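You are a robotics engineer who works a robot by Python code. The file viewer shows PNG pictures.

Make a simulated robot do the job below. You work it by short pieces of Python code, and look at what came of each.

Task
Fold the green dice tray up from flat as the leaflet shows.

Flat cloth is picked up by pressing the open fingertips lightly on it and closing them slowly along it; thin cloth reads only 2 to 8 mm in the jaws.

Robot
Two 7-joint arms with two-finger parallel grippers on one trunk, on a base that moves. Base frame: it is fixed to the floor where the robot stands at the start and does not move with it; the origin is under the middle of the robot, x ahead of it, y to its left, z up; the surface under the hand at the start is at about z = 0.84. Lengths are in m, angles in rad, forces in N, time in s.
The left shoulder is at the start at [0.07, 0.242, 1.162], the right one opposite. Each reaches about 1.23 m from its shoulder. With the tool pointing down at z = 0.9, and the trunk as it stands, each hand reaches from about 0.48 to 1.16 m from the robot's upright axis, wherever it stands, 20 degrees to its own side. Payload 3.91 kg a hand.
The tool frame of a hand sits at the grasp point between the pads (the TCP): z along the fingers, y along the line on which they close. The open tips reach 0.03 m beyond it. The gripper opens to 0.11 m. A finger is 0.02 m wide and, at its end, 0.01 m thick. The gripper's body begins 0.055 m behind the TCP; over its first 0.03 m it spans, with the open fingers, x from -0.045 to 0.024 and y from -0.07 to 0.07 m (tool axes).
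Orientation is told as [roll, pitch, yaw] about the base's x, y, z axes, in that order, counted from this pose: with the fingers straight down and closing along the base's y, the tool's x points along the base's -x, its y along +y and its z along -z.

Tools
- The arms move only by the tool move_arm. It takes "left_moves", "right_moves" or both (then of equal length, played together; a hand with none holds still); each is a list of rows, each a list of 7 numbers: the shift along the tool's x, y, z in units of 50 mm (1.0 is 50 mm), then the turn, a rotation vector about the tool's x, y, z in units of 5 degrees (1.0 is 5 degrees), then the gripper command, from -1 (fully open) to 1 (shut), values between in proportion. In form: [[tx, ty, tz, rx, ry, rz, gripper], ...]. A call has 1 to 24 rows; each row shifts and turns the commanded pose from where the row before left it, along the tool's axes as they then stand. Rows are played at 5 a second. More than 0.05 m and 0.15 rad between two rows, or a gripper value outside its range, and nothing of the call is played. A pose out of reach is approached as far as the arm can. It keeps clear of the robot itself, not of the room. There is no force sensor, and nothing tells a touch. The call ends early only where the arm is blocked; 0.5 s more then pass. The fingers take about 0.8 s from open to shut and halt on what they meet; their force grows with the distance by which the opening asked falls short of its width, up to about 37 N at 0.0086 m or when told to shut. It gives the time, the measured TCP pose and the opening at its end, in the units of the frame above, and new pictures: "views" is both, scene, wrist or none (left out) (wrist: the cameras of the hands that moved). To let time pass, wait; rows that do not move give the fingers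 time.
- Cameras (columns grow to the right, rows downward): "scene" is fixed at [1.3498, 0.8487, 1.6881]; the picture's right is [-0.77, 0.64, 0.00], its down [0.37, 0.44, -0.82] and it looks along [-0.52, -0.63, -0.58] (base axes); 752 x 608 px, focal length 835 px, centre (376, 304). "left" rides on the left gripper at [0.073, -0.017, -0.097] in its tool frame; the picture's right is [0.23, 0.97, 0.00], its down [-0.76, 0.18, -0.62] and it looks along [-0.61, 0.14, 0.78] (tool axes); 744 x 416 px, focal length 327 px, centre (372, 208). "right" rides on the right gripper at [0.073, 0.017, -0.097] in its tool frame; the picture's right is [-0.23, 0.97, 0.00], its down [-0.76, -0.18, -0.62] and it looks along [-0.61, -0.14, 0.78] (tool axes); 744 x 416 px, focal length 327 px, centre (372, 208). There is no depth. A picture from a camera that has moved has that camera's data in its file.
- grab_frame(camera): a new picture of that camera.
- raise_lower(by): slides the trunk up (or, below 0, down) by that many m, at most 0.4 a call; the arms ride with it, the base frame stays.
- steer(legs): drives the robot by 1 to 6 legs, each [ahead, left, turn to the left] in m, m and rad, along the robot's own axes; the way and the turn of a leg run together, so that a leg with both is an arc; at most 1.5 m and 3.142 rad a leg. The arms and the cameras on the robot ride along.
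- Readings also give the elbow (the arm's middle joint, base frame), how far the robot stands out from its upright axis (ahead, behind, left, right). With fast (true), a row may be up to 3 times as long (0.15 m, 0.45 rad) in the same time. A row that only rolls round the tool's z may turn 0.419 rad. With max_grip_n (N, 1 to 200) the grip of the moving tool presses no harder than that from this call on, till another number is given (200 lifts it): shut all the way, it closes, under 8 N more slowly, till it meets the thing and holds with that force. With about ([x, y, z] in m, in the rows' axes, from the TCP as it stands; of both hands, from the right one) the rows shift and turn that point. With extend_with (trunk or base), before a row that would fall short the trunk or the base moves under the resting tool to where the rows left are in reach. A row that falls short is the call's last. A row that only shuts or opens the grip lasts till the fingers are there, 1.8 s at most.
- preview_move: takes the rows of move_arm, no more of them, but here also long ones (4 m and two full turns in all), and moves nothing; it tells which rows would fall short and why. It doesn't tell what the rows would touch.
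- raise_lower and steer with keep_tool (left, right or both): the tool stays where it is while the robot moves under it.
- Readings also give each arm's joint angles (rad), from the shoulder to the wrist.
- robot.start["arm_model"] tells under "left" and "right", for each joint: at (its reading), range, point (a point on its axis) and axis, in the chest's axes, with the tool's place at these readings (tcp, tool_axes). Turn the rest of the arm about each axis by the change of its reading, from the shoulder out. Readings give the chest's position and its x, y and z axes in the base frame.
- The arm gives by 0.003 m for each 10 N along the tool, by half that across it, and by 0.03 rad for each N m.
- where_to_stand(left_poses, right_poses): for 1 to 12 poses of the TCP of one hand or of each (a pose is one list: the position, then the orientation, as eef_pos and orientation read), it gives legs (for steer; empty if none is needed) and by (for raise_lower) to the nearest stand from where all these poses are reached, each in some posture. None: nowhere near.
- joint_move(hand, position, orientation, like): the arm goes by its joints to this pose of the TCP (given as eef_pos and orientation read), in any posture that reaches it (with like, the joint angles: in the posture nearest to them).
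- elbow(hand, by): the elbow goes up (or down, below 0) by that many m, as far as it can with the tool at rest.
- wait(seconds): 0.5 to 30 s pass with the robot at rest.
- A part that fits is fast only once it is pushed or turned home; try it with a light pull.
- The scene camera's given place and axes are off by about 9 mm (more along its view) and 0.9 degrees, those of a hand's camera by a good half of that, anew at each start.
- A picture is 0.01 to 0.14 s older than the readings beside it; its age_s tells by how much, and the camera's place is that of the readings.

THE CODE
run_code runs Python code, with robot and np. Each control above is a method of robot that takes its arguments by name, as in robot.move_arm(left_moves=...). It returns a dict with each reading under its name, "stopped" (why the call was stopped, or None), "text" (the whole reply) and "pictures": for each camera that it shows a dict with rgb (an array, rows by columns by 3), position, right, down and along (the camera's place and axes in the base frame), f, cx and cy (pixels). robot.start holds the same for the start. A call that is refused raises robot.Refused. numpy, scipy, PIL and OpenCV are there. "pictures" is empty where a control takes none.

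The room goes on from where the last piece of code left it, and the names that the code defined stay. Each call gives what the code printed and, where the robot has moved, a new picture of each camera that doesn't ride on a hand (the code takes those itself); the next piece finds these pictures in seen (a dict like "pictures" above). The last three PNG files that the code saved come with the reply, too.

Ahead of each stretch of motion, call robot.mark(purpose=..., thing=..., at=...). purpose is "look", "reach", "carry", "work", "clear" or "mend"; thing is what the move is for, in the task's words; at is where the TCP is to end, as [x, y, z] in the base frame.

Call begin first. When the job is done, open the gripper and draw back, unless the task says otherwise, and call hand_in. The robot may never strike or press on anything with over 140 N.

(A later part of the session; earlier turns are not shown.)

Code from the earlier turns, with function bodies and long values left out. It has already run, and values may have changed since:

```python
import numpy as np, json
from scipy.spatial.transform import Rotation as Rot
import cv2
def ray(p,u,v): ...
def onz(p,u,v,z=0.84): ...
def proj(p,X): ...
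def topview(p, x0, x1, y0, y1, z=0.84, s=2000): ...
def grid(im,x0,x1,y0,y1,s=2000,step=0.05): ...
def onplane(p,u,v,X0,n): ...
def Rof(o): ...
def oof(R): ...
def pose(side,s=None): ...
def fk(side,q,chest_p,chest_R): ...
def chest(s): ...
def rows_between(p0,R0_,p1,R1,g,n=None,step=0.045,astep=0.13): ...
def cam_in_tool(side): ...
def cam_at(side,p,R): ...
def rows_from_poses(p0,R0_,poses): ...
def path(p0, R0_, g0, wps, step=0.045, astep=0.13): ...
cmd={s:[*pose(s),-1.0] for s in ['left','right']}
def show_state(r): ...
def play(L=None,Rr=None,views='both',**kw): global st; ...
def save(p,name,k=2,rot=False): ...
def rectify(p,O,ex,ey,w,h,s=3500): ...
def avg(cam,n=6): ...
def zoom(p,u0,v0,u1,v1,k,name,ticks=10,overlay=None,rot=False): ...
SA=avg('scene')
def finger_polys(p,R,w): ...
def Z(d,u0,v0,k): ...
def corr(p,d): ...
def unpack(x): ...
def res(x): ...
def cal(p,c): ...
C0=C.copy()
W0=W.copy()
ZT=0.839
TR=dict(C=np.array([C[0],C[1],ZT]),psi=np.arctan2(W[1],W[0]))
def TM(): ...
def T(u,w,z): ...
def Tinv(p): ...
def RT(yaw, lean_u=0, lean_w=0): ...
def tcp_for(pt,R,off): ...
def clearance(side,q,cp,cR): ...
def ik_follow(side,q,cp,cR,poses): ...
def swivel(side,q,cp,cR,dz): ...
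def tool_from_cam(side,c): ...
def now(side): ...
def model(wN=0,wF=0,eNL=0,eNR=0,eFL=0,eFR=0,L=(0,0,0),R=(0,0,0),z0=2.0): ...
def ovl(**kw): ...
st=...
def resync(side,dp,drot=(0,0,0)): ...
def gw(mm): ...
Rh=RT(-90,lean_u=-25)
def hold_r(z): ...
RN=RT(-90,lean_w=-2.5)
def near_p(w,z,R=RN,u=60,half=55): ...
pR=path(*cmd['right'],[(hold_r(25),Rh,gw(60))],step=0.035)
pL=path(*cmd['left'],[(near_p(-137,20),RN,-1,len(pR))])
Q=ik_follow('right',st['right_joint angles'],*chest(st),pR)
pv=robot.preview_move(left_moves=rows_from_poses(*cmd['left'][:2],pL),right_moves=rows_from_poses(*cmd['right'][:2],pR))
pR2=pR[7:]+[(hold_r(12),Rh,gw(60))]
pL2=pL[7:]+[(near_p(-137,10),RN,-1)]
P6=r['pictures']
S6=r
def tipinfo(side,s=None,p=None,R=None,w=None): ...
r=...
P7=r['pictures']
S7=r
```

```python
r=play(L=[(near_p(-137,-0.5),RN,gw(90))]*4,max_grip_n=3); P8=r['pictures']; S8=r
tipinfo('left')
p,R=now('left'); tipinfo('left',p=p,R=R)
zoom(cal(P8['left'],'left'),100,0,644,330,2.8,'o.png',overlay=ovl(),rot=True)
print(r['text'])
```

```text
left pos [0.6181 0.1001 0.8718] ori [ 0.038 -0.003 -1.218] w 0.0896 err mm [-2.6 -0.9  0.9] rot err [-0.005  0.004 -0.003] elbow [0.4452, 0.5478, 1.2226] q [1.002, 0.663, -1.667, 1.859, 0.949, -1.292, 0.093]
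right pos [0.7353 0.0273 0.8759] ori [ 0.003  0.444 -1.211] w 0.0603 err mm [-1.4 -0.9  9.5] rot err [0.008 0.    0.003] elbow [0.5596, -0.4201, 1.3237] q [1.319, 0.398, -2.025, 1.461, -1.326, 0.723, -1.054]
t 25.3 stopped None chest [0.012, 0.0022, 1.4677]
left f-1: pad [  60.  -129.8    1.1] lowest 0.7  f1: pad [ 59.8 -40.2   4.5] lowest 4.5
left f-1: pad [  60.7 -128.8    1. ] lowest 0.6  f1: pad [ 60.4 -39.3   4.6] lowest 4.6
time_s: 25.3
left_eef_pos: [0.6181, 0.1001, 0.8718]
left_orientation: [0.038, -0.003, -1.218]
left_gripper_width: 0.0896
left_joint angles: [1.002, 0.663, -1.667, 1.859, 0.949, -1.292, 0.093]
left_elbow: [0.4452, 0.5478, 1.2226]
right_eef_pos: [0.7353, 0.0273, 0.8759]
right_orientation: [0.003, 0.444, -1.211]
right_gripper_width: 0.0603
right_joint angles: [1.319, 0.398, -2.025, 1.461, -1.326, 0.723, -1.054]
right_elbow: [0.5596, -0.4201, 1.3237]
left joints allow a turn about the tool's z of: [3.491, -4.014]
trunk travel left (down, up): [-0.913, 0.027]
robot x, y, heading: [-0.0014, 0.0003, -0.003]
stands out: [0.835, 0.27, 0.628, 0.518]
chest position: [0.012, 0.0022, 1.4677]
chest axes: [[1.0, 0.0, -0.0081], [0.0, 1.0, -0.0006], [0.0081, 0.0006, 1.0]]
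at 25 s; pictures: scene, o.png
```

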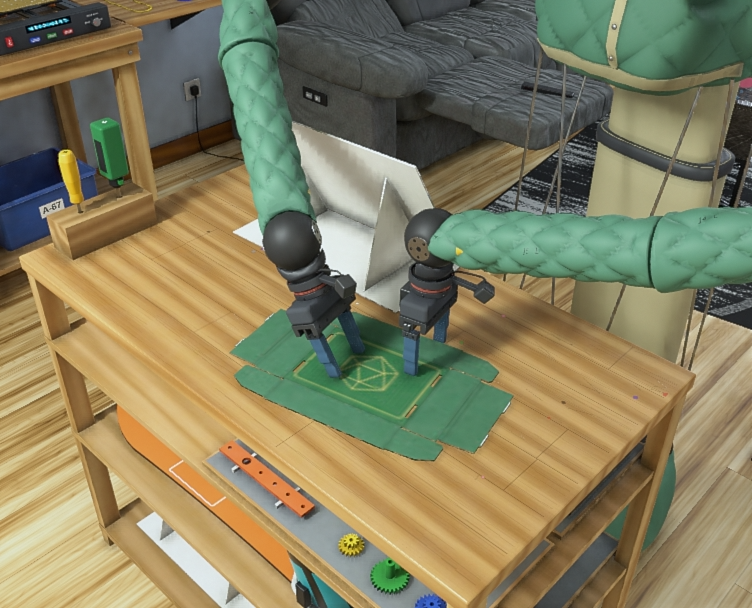

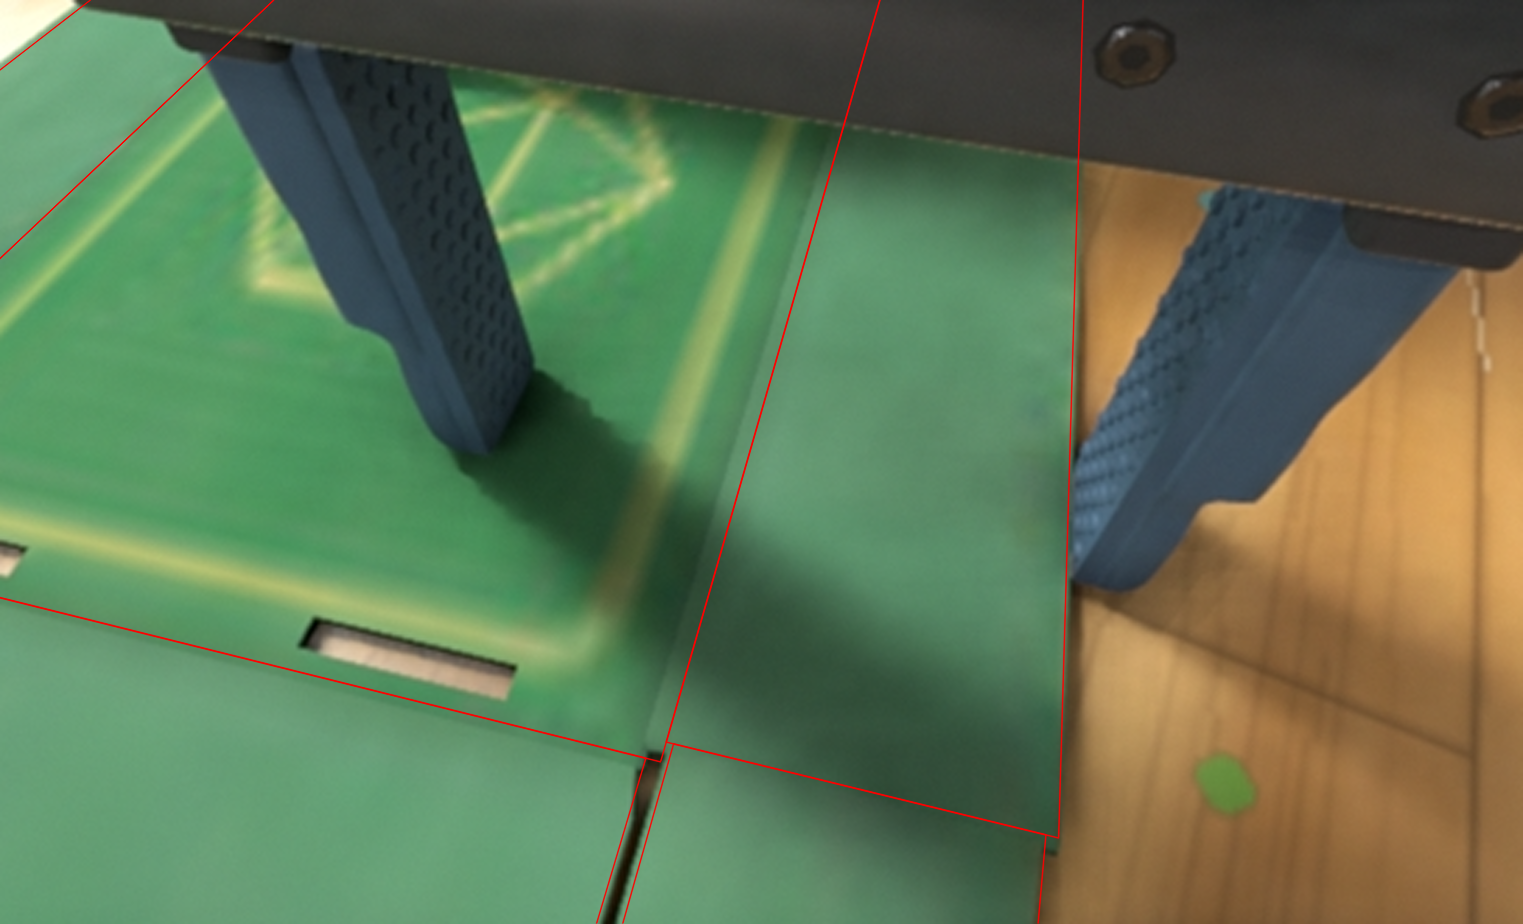

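```python
def near_arc(th,rad=48.3,half=45,R=RN):
    t=np.radians(th); return near_p(-78.7-rad*np.cos(t),0.3+rad*np.sin(t),R=R,half=half)
r=play(L=[(near_arc(t),RN,gw(90)) for t in (4,10,17,25)]); P9=r['pictures']; S9=r
tipinfo('left')
zoom(cal(P9['left'],'left'),100,0,644,330,2.8,'o.png',overlay=ovl(wN=25,z0=3),rot=True)
zoom(cal(P9['scene'],'scene'),220,260,530,475,4,'o2.png')
```

```text
left pos [0.625  0.1017 0.8919] ori [ 0.049 -0.007 -1.219] w 0.0893 err mm [ 0.  -0.9  0.3] rot err [-0.005 -0.007 -0.004] elbow [0.4477, 0.5518, 1.2322] q [1.021, 0.674, -1.655, 1.883, 0.956, -1.314, 0.096]
right pos [0.7364 0.0273 0.8742] ori [ 0.003  0.443 -1.213] w 0.0603 err mm [-0.3 -0.9  7.8] rot err [ 0.007 -0.     0.001] elbow [0.5628, -0.4233, 1.3298] q [1.321, 0.4, -2.026, 1.463, -1.328, 0.719, -1.049]
t 27.1 stopped None chest [0.0131, 0.0001, 1.4669]
left f-1: pad [  59.  -122.2   20.7] lowest 20.2  f1: pad [ 58.8 -33.   25.1] lowest 25.1
at 27 s; pictures: scene, o.png, o2.png
```

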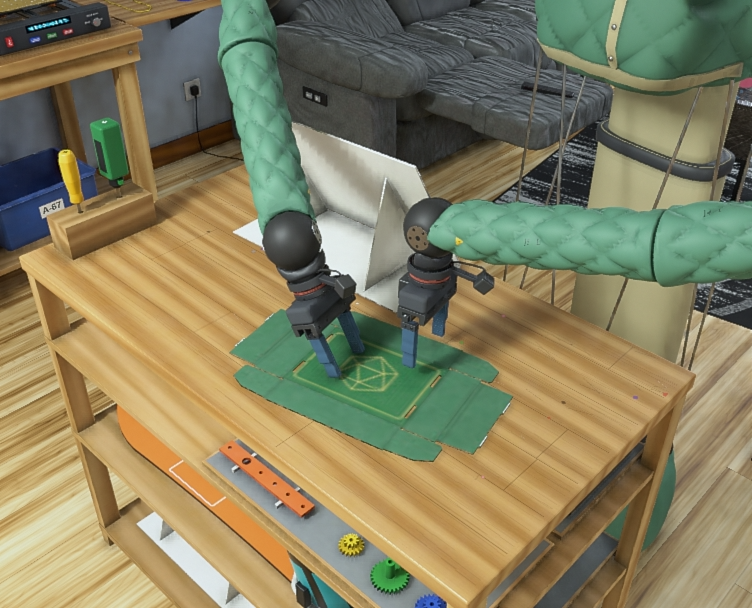

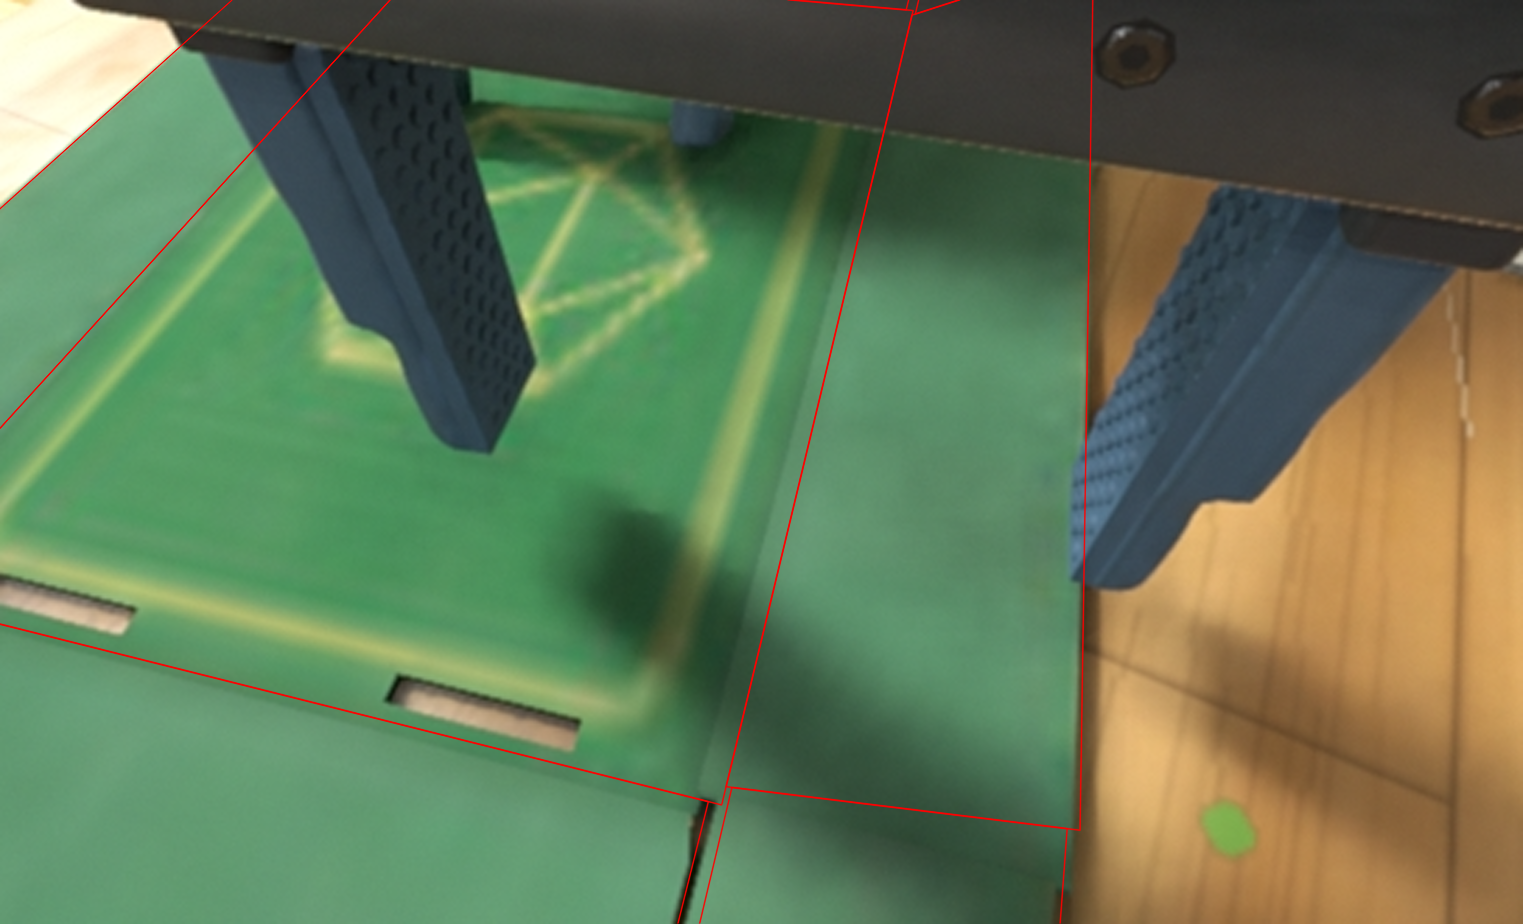

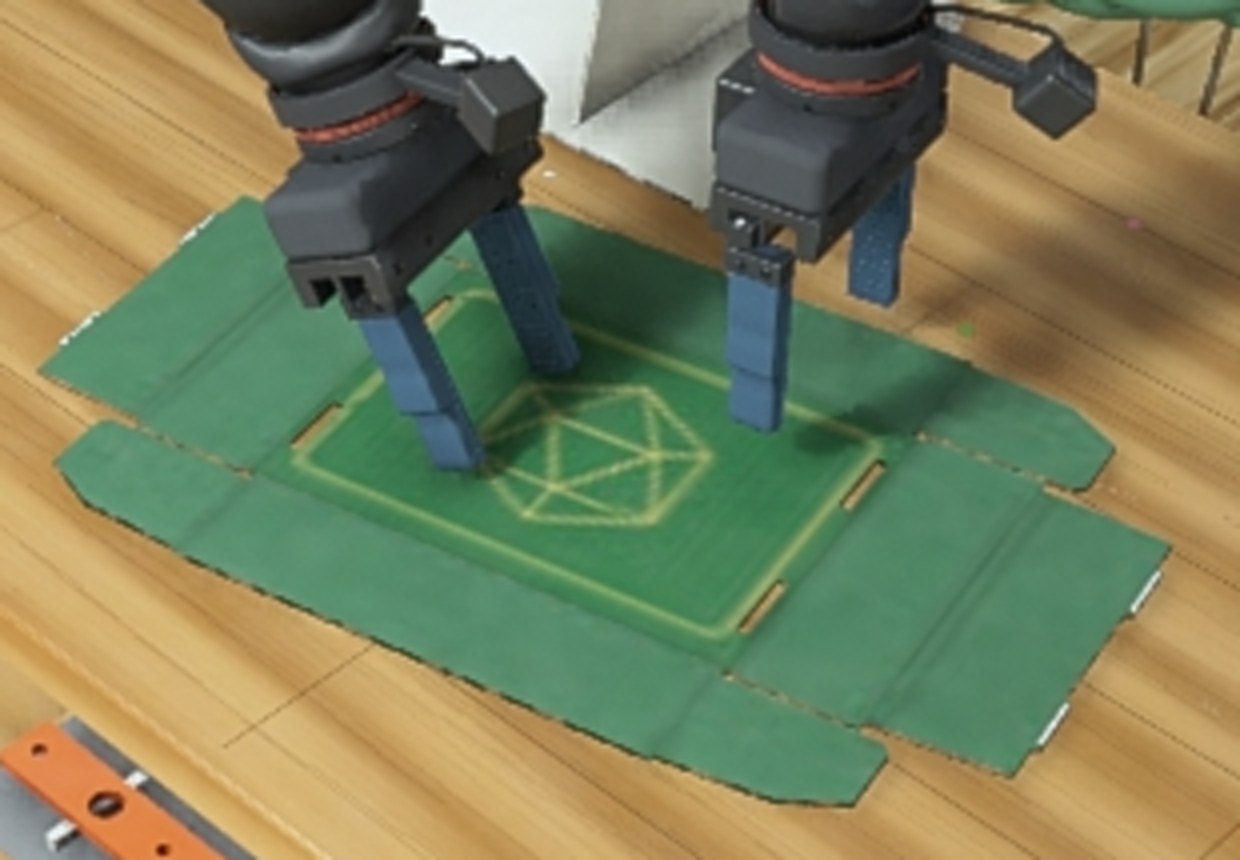

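```python
def tview(p,u0,u1,w0,w1,z=3.5,s=4):
    # picture: up=+w, left=+u
    ws=np.arange(w1,w0,-1/s)-0.5/s; us=np.arange(u1,u0,-1/s)-0.5/s
    Wg,Ug=np.meshgrid(ws,us,indexing='ij')
    X=TR['C']+np.stack([Ug.ravel(),Wg.ravel(),np.full(Ug.size,z)],-1)@TM().T/1000
    uv=(proj(p,X)-0.5).reshape(Ug.shape+(2,)).astype(np.float32)
    return cv2.remap(p['rgb'],uv[...,0],uv[...,1],cv2.INTER_CUBIC)
def shift(A,B_):
    a_=cv2.cvtColor(A,cv2.COLOR_RGB2LAB)[...,1].astype(np.float32); b_=cv2.cvtColor(B_,cv2.COLOR_RGB2LAB)[...,1].astype(np.float32)
    M=np.eye(2,3,dtype=np.float32)
    _,M=cv2.findTransformECC(a_,b_,M,cv2.MOTION_TRANSLATION,(3,100,1e-5),None,5); return -M[:,2]/4
for nm,box in dict(endL_F=(200,240,50,90),endL_N=(200,240,-90,-50),earFR=(-195,-150,85,135),earNL=(150,195,-135,-85),earFL=(150,195,85,135),endR_F=(-240,-200,50,90),wallN=(90,150,-145,-110)).items():
    ref=tview(cal(SA,'scene'),*box)
    print(nm,[shift(ref,tview(cal(P['scene'],'scene'),*box)).round(2).tolist() for P in (P6,P7,P8,P9)])
zoom(P8['left'],180,60,330,200,9,'o.png',rot=True)
zoom(P7['left'],180,60,330,200,9,'o2.png',rot=True)
```

```text
endL_F [[-0.2199999988079071, -0.2199999988079071], [-0.11999999731779099, -0.03999999910593033], [-0.4300000071525574, 1.0199999809265137], [-0.7799999713897705, 2.740000009536743]]
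endL_N [[-0.05999999865889549, 0.05999999865889549], [-0.11999999731779099, 0.20999999344348907], [-0.25999999046325684, 1.4900000095367432], [-0.25, 3.3399999141693115]]
earFR [[-0.019999999552965164, -0.09000000357627869], [-0.029999999329447746, -0.05000000074505806], [-0.4699999988079071, 0.07000000029802322], [-1.0700000524520874, 0.14000000059604645]]
earNL [[0.009999999776482582, 0.009999999776482582], [-0.009999999776482582, 0.05999999865889549], [-0.0, 0.8799999952316284], [0.05000000074505806, 1.4199999570846558]]
earFL [[-0.05000000074505806, 0.05999999865889549], [-0.10000000149011612, 0.07000000029802322], [-0.46000000834465027, 0.9599999785423279], [-1.2100000381469727, 2.5899999141693115]]
endR_F [[0.07000000029802322, -0.019999999552965164], [0.3499999940395355, -0.23999999463558197], [-0.28999999165534973, -0.23000000417232513], [-0.7400000095367432, -0.3700000047683716]]
wallN [[-0.1899999976158142, -0.05999999865889549], [-0.18000000715255737, 0.009999999776482582], [-0.1899999976158142, 0.6399999856948853], [-0.07000000029802322, 0.8999999761581421]]
at 27 s; pictures: o.png, o2.png
```

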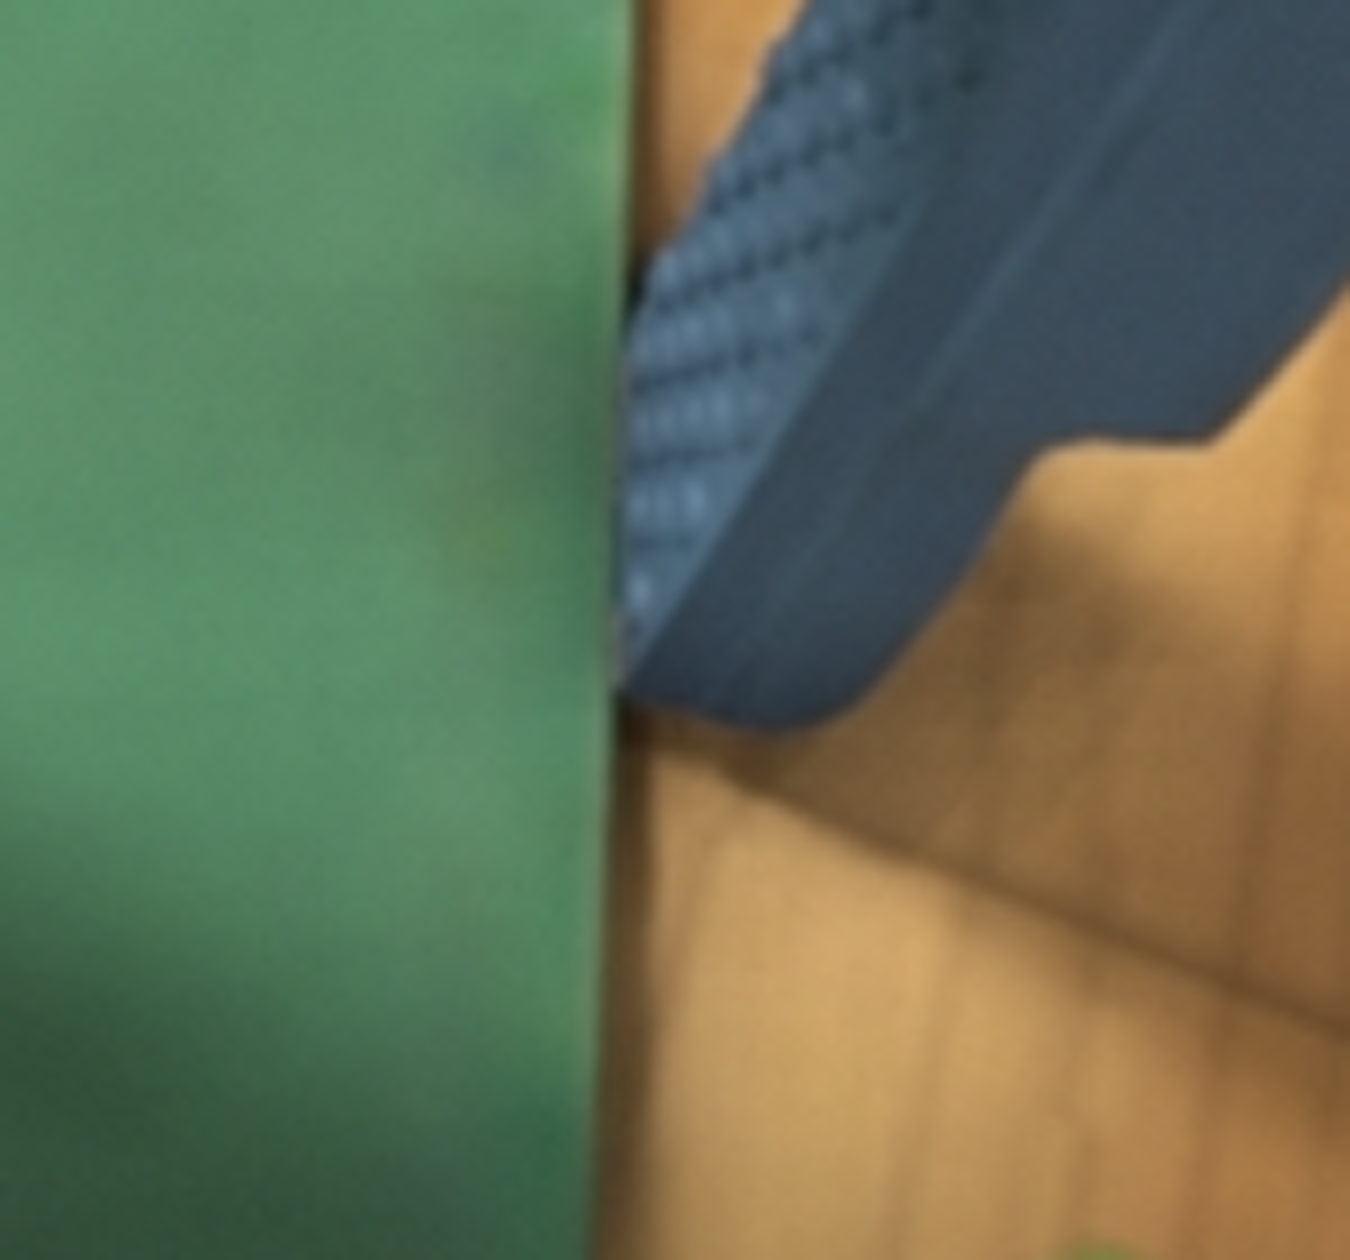

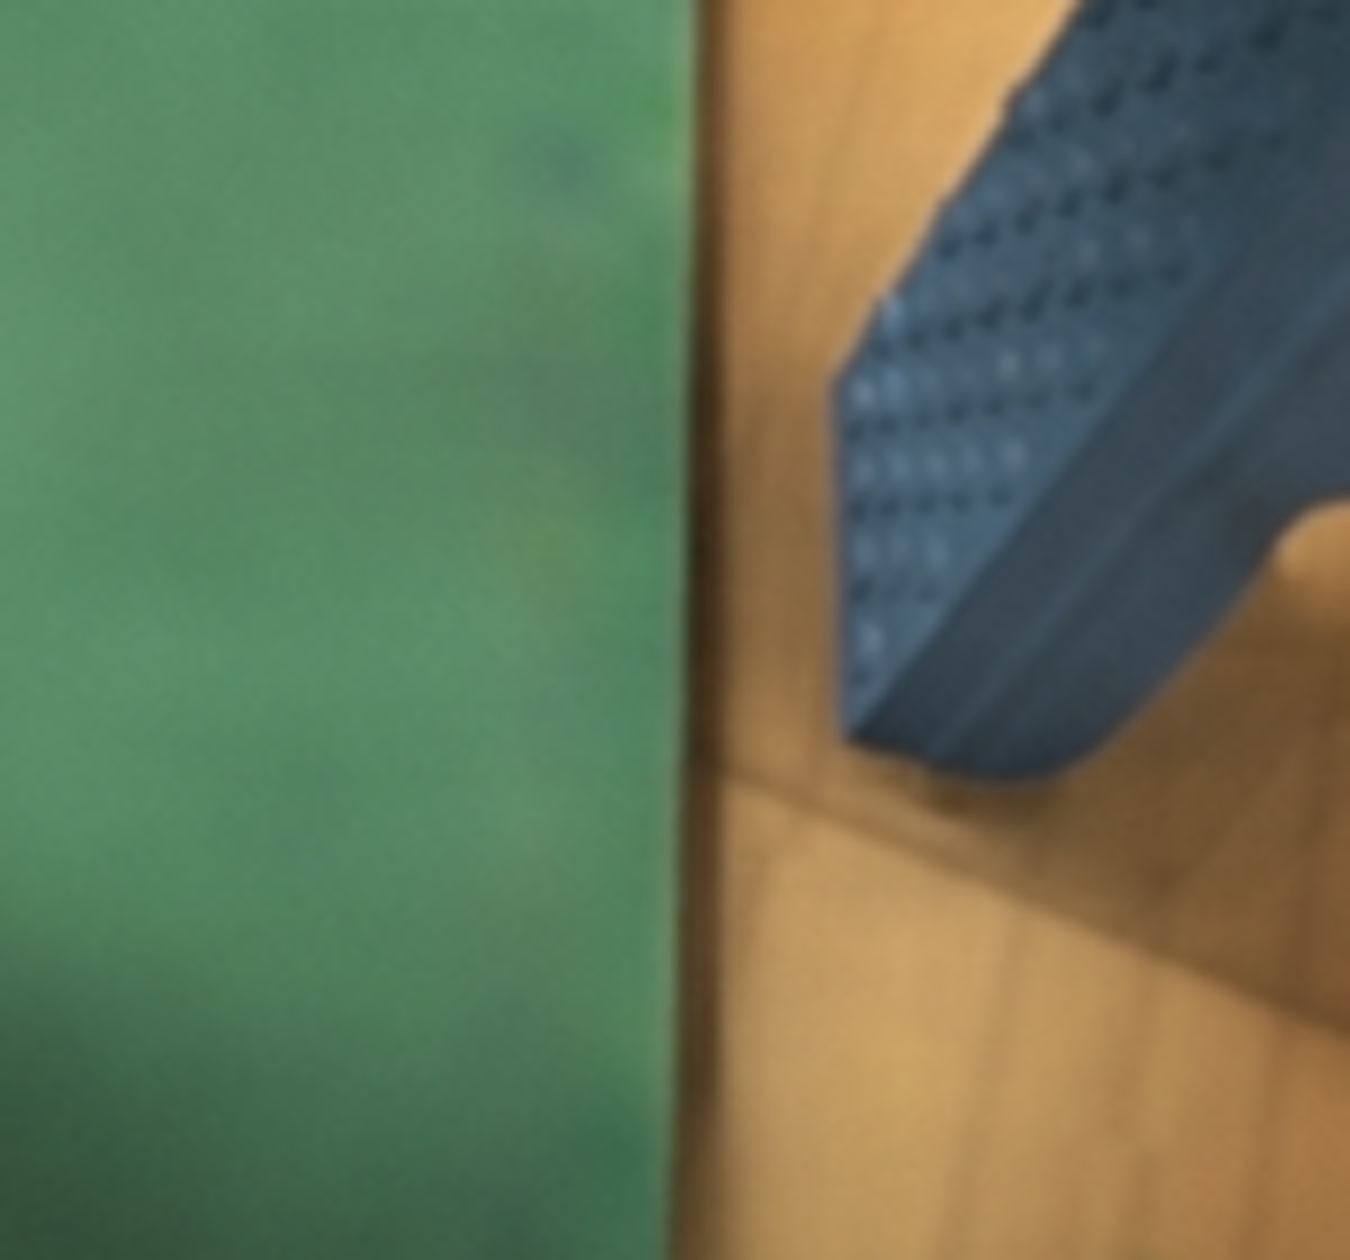

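```python
def imshift(A,B_,box,ch=None):
    u0,v0,u1,v1=box
    f=lambda I:(cv2.cvtColor(I[v0:v1,u0:u1],cv2.COLOR_RGB2LAB)[...,2 if ch is None else ch].astype(np.float32))
    M=np.eye(2,3,dtype=np.float32); _,M=cv2.findTransformECC(f(A),f(B_),M,cv2.MOTION_TRANSLATION,(3,100,1e-5),None,3); return M[:,2].round(2)
for P in (P8,P9):
    print('tray in right cam',imshift(P7['right']['rgb'],P['right']['rgb'],(260,5,440,100)),'table',imshift(P7['right']['rgb'],P['right']['rgb'],(60,200,150,290),0))
for s_ in (S6,S7,S8,S9): print(s_['right_joint angles'],s_['left_joint angles'])
zoom(P9['right'],0,0,744,330,2,'o.png',rot=True)
zoom(P7['right'],0,0,744,330,2,'o2.png',rot=True)
print({k:v for k,v in robot.start.items() if k not in('pictures','arm_model','text')}.keys())
help(robot.move_arm)
```

```text
Traceback (most recent call last):
  File "code24", line 7, in <module>
    print('tray in right cam',imshift(P7['right']['rgb'],P['right']['rgb'],(260,5,440,100)),'table',imshift(P7['right']['rgb'],P['right']['rgb'],(60,200,150,290),0))
                                                         ~^^^^^^^^^
KeyError: 'right'
at 27 s; pictures: none, as the robot has not moved
```

```python
def grab(c): return robot.grab_frame(camera=c)['pictures'][c]
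RA=avg('right',3)
print('tray in right cam',imshift(P7['right']['rgb'],RA['rgb'],(260,5,440,100)),'table',imshift(P7['right']['rgb'],RA['rgb'],(60,200,150,290),0))
for s_ in (S6,S7,S8,S9): print(s_['right_joint angles'],s_['left_joint angles'])
zoom(RA,0,0,744,330,2,'o.png',rot=True)
zoom(P7['right'],0,0,744,330,2,'o2.png',rot=True)
```

```text
tray in right cam [ 1.36 -1.41] table [-0.92  0.27]
[1.34, 0.405, -2.033, 1.487, -1.335, 0.719, -1.028] [1.016, 0.67, -1.665, 1.876, 0.951, -1.304, 0.106]
[1.321, 0.398, -2.028, 1.463, -1.33, 0.719, -1.051] [1.004, 0.663, -1.667, 1.857, 0.946, -1.293, 0.099]
[1.319, 0.398, -2.025, 1.461, -1.326, 0.723, -1.054] [1.002, 0.663, -1.667, 1.859, 0.949, -1.292, 0.093]
[1.321, 0.4, -2.026, 1.463, -1.328, 0.719, -1.049] [1.021, 0.674, -1.655, 1.883, 0.956, -1.314, 0.096]
at 27 s; pictures: o.png, o2.png
```

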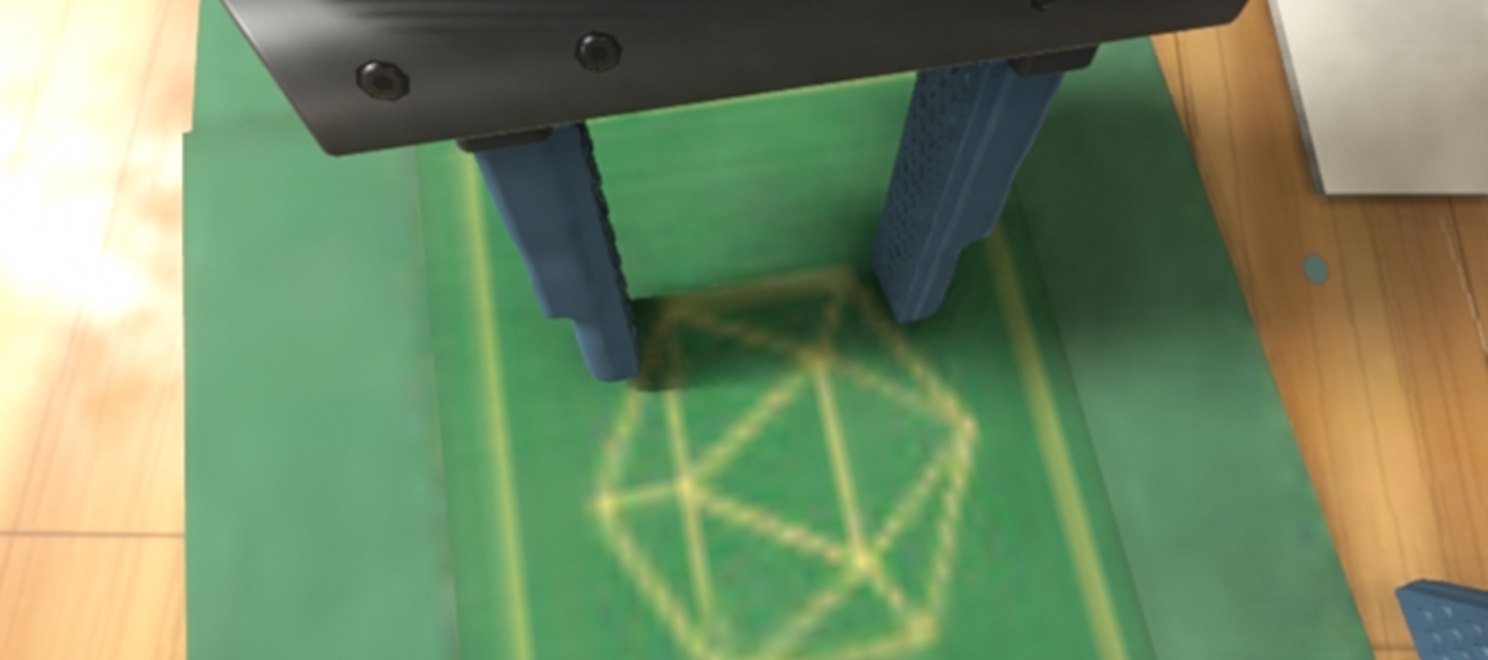

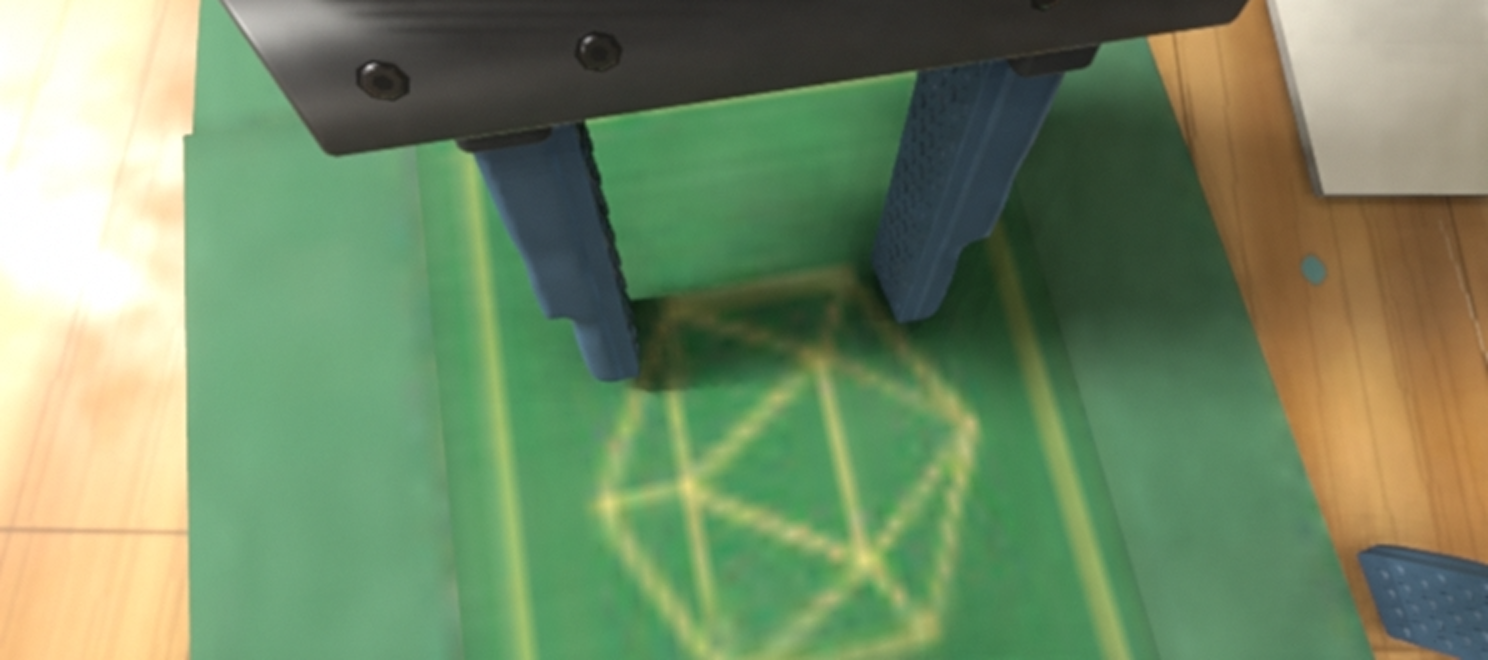

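```python
# the blank now: turned 0.5 deg about u=-150
def shift_tray(du,dw,dpsi_deg):
    TR['C']=T(du,dw,0); TR['psi']+=np.radians(dpsi_deg)
hold_pose=[x.copy() if hasattr(x,'copy') else x for x in cmd['right']]
shift_tray(0,0.9,-0.45)
RN=RT(-90,lean_w=-2.5)
robot.mark(purpose='mend',thing='near long wall of the dice tray',at=near_p(-135,-1,R=RN,u=50).tolist())
r=play(L=[(near_p(-133,14,R=RN,u=55),RN,-1),(near_p(-135,6,R=RN,u=50),RN,-1),(near_p(-135,1,R=RN,u=50),RN,-1),(near_p(-134,-1,R=RN,u=50),RN,-1)],max_grip_n=200)
tipinfo('left'); Pa=r['pictures']
def near_arc(th,rad=44.5,half=55,R=None,u=50):
    t=np.radians(th); return near_p(-78.5-rad*np.cos(t),0.0+(rad+3)*np.sin(t),R=RN if R is None else R,half=half,u=u)
robot.mark(purpose='work',thing='near long wall of the dice tray',at=near_arc(40).tolist())
r=play(L=[(near_p(-128,-1,R=RN,u=50),RN,-1),(near_p(-123,-1,R=RN,u=50),RN,-1),(near_p(-123,-0.5,R=RN,u=50),RN,-1)]+[(near_arc(t),RN,-1) for t in (12,26,40)]); Pb=r['pictures']
tipinfo('left')
zoom(cal(Pb['left'],'left'),100,0,644,330,2.8,'o.png',overlay=ovl(wN=40,z0=4),rot=True)
zoom(cal(Pb['scene'],'scene'),220,260,530,475,4,'o2.png')
```

```text
left pos [0.6281 0.0932 0.8735] ori [ 0.041 -0.003 -1.22 ] w 0.1103 err mm [ 0.1 -0.6  3.1] rot err [-0.004  0.001  0.003] elbow [0.4529, 0.5372, 1.2217] q [1.014, 0.646, -1.67, 1.84, 0.956, -1.29, 0.091]
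right pos [0.7364 0.0273 0.8742] ori [ 0.003  0.443 -1.213] w 0.0603 err mm [-0.3 -0.9  7.8] rot err [ 0.007 -0.     0.001] elbow [0.5628, -0.4233, 1.3298] q [1.321, 0.398, -2.026, 1.463, -1.328, 0.719, -1.049]
t 28.1 stopped None chest [0.0127, -0.0, 1.4669]
left f-1: pad [  49.2 -134.3    2.3] lowest 1.8  f1: pad [ 49.5 -24.1   6.8] lowest 6.8
left pos [0.6488 0.1008 0.9023] ori [ 0.045 -0.002 -1.224] w 0.1103 err mm [ 0.7 -0.2  0.4] rot err [-0.001 -0.002 -0.001] elbow [0.4555, 0.5446, 1.2389] q [1.045, 0.661, -1.646, 1.847, 0.995, -1.318, 0.061]
right pos [0.7391 0.0281 0.874 ] ori [ 0.005  0.443 -1.213] w 0.0598 err mm [ 2.4 -0.1  7.6] rot err [ 0.008 -0.002  0.   ] elbow [0.5608, -0.4219, 1.3255] q [1.323, 0.4, -2.028, 1.463, -1.332, 0.717, -1.045]
t 29.8 stopped None chest [0.0145, 0.0012, 1.4674]
left f-1: pad [  49.5 -112.1   30.8] lowest 30.4  f1: pad [49.4 -2.  35.8] lowest 35.8
at 30 s; pictures: scene, o.png, o2.png
```

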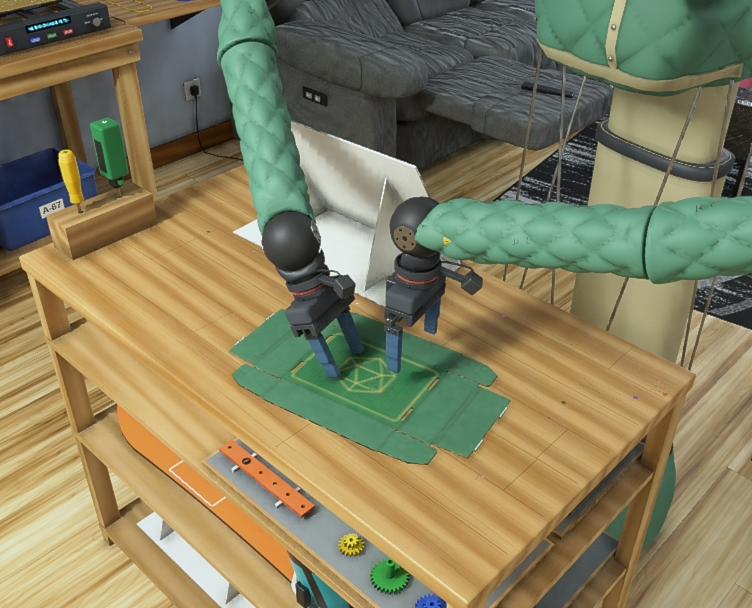

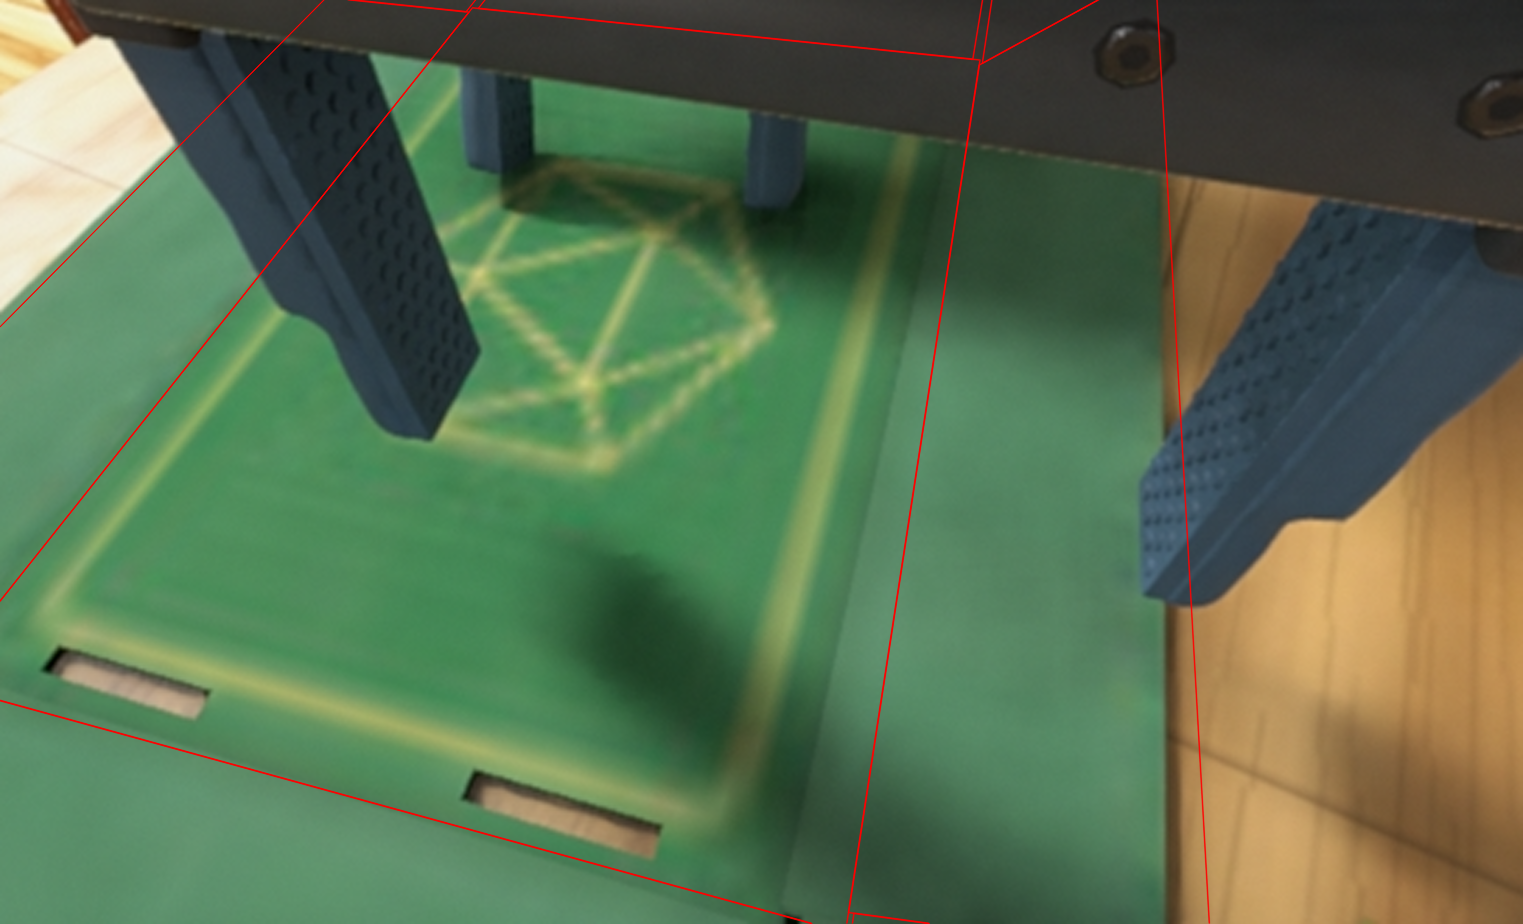

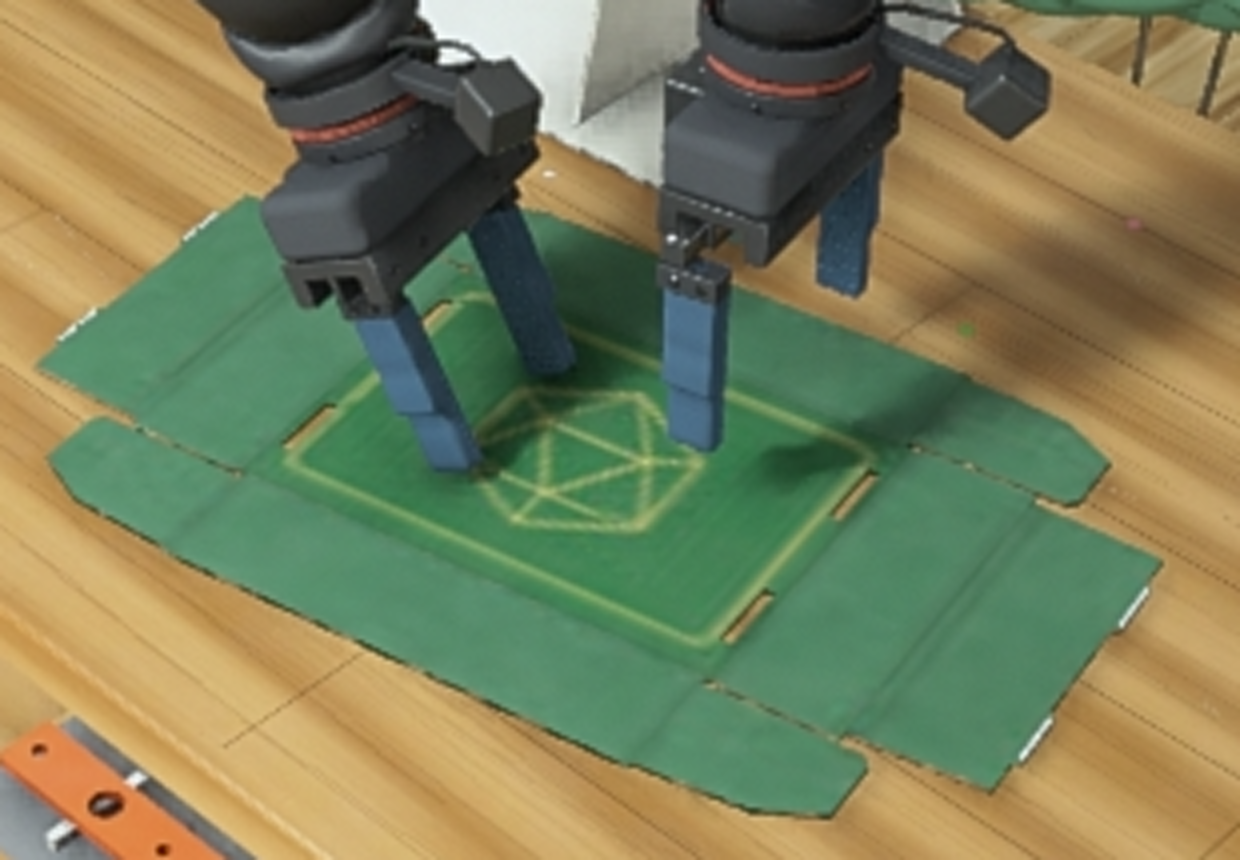

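```python
TR0=dict(C=np.array([C0[0],C0[1],ZT]),psi=np.arctan2(W0[1],W0[0]))
_sv=dict(TR); TR.update(TR0)
SB=avg('scene',4)
def shift2(A,B_,init=(0,0)):
    a_=cv2.cvtColor(A,cv2.COLOR_RGB2LAB)[...,1].astype(np.float32); b_=cv2.cvtColor(B_,cv2.COLOR_RGB2LAB)[...,1].astype(np.float32)
    M=np.eye(2,3,dtype=np.float32); M[:,2]=-np.array(init)*4
    _,M=cv2.findTransformECC(a_,b_,M,cv2.MOTION_TRANSLATION,(3,200,1e-5),None,5); return -M[:,2]/4
for nm,box in dict(endL_F=(195,245,45,95),endL_N=(195,245,-95,-45),earFR=(-200,-150,85,140),earNL=(150,200,-140,-85),earFL=(150,200,85,140),endR_F=(-245,-195,45,95)).items():
    ref=tview(cal(SA,'scene'),*box)
    print(nm,[np.round(shift2(ref,tview(cal(P,'scene'),*box),init=(0,i_*(box[0]+200)/400)).astype(float),2).tolist() for P,i_ in ((P9['scene'],3),(Pa['scene'],3),(SB,10))])
TR.update(_sv)
RB=avg('right',3)
zoom(RB,0,0,744,330,2,'o.png',rot=True)
zoom(Pa['left'],100,0,644,330,2.8,'o2.png',rot=True)
zoom(SB,400,330,530,440,10,'o3.png')
```

```text
endL_F [[-0.72, 2.76], [-0.91, 2.73], [-3.64, 12.26]]
endL_N [[-0.07, 2.85], [-0.03, 2.87], [0.22, 13.23]]
earFR [[-1.09, 0.16], [-1.16, 0.14], [-4.7, 0.31]]
earNL [[0.16, 1.27], [0.01, 1.36], [1.13, 10.42]]
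earFL [[-1.19, 2.56], [-1.2, 2.57], [-5.14, 11.0]]
endR_F [[-0.76, -0.35], [-0.69, -0.31], [-3.21, -1.52]]
at 30 s; pictures: o.png, o2.png, o3.png
```

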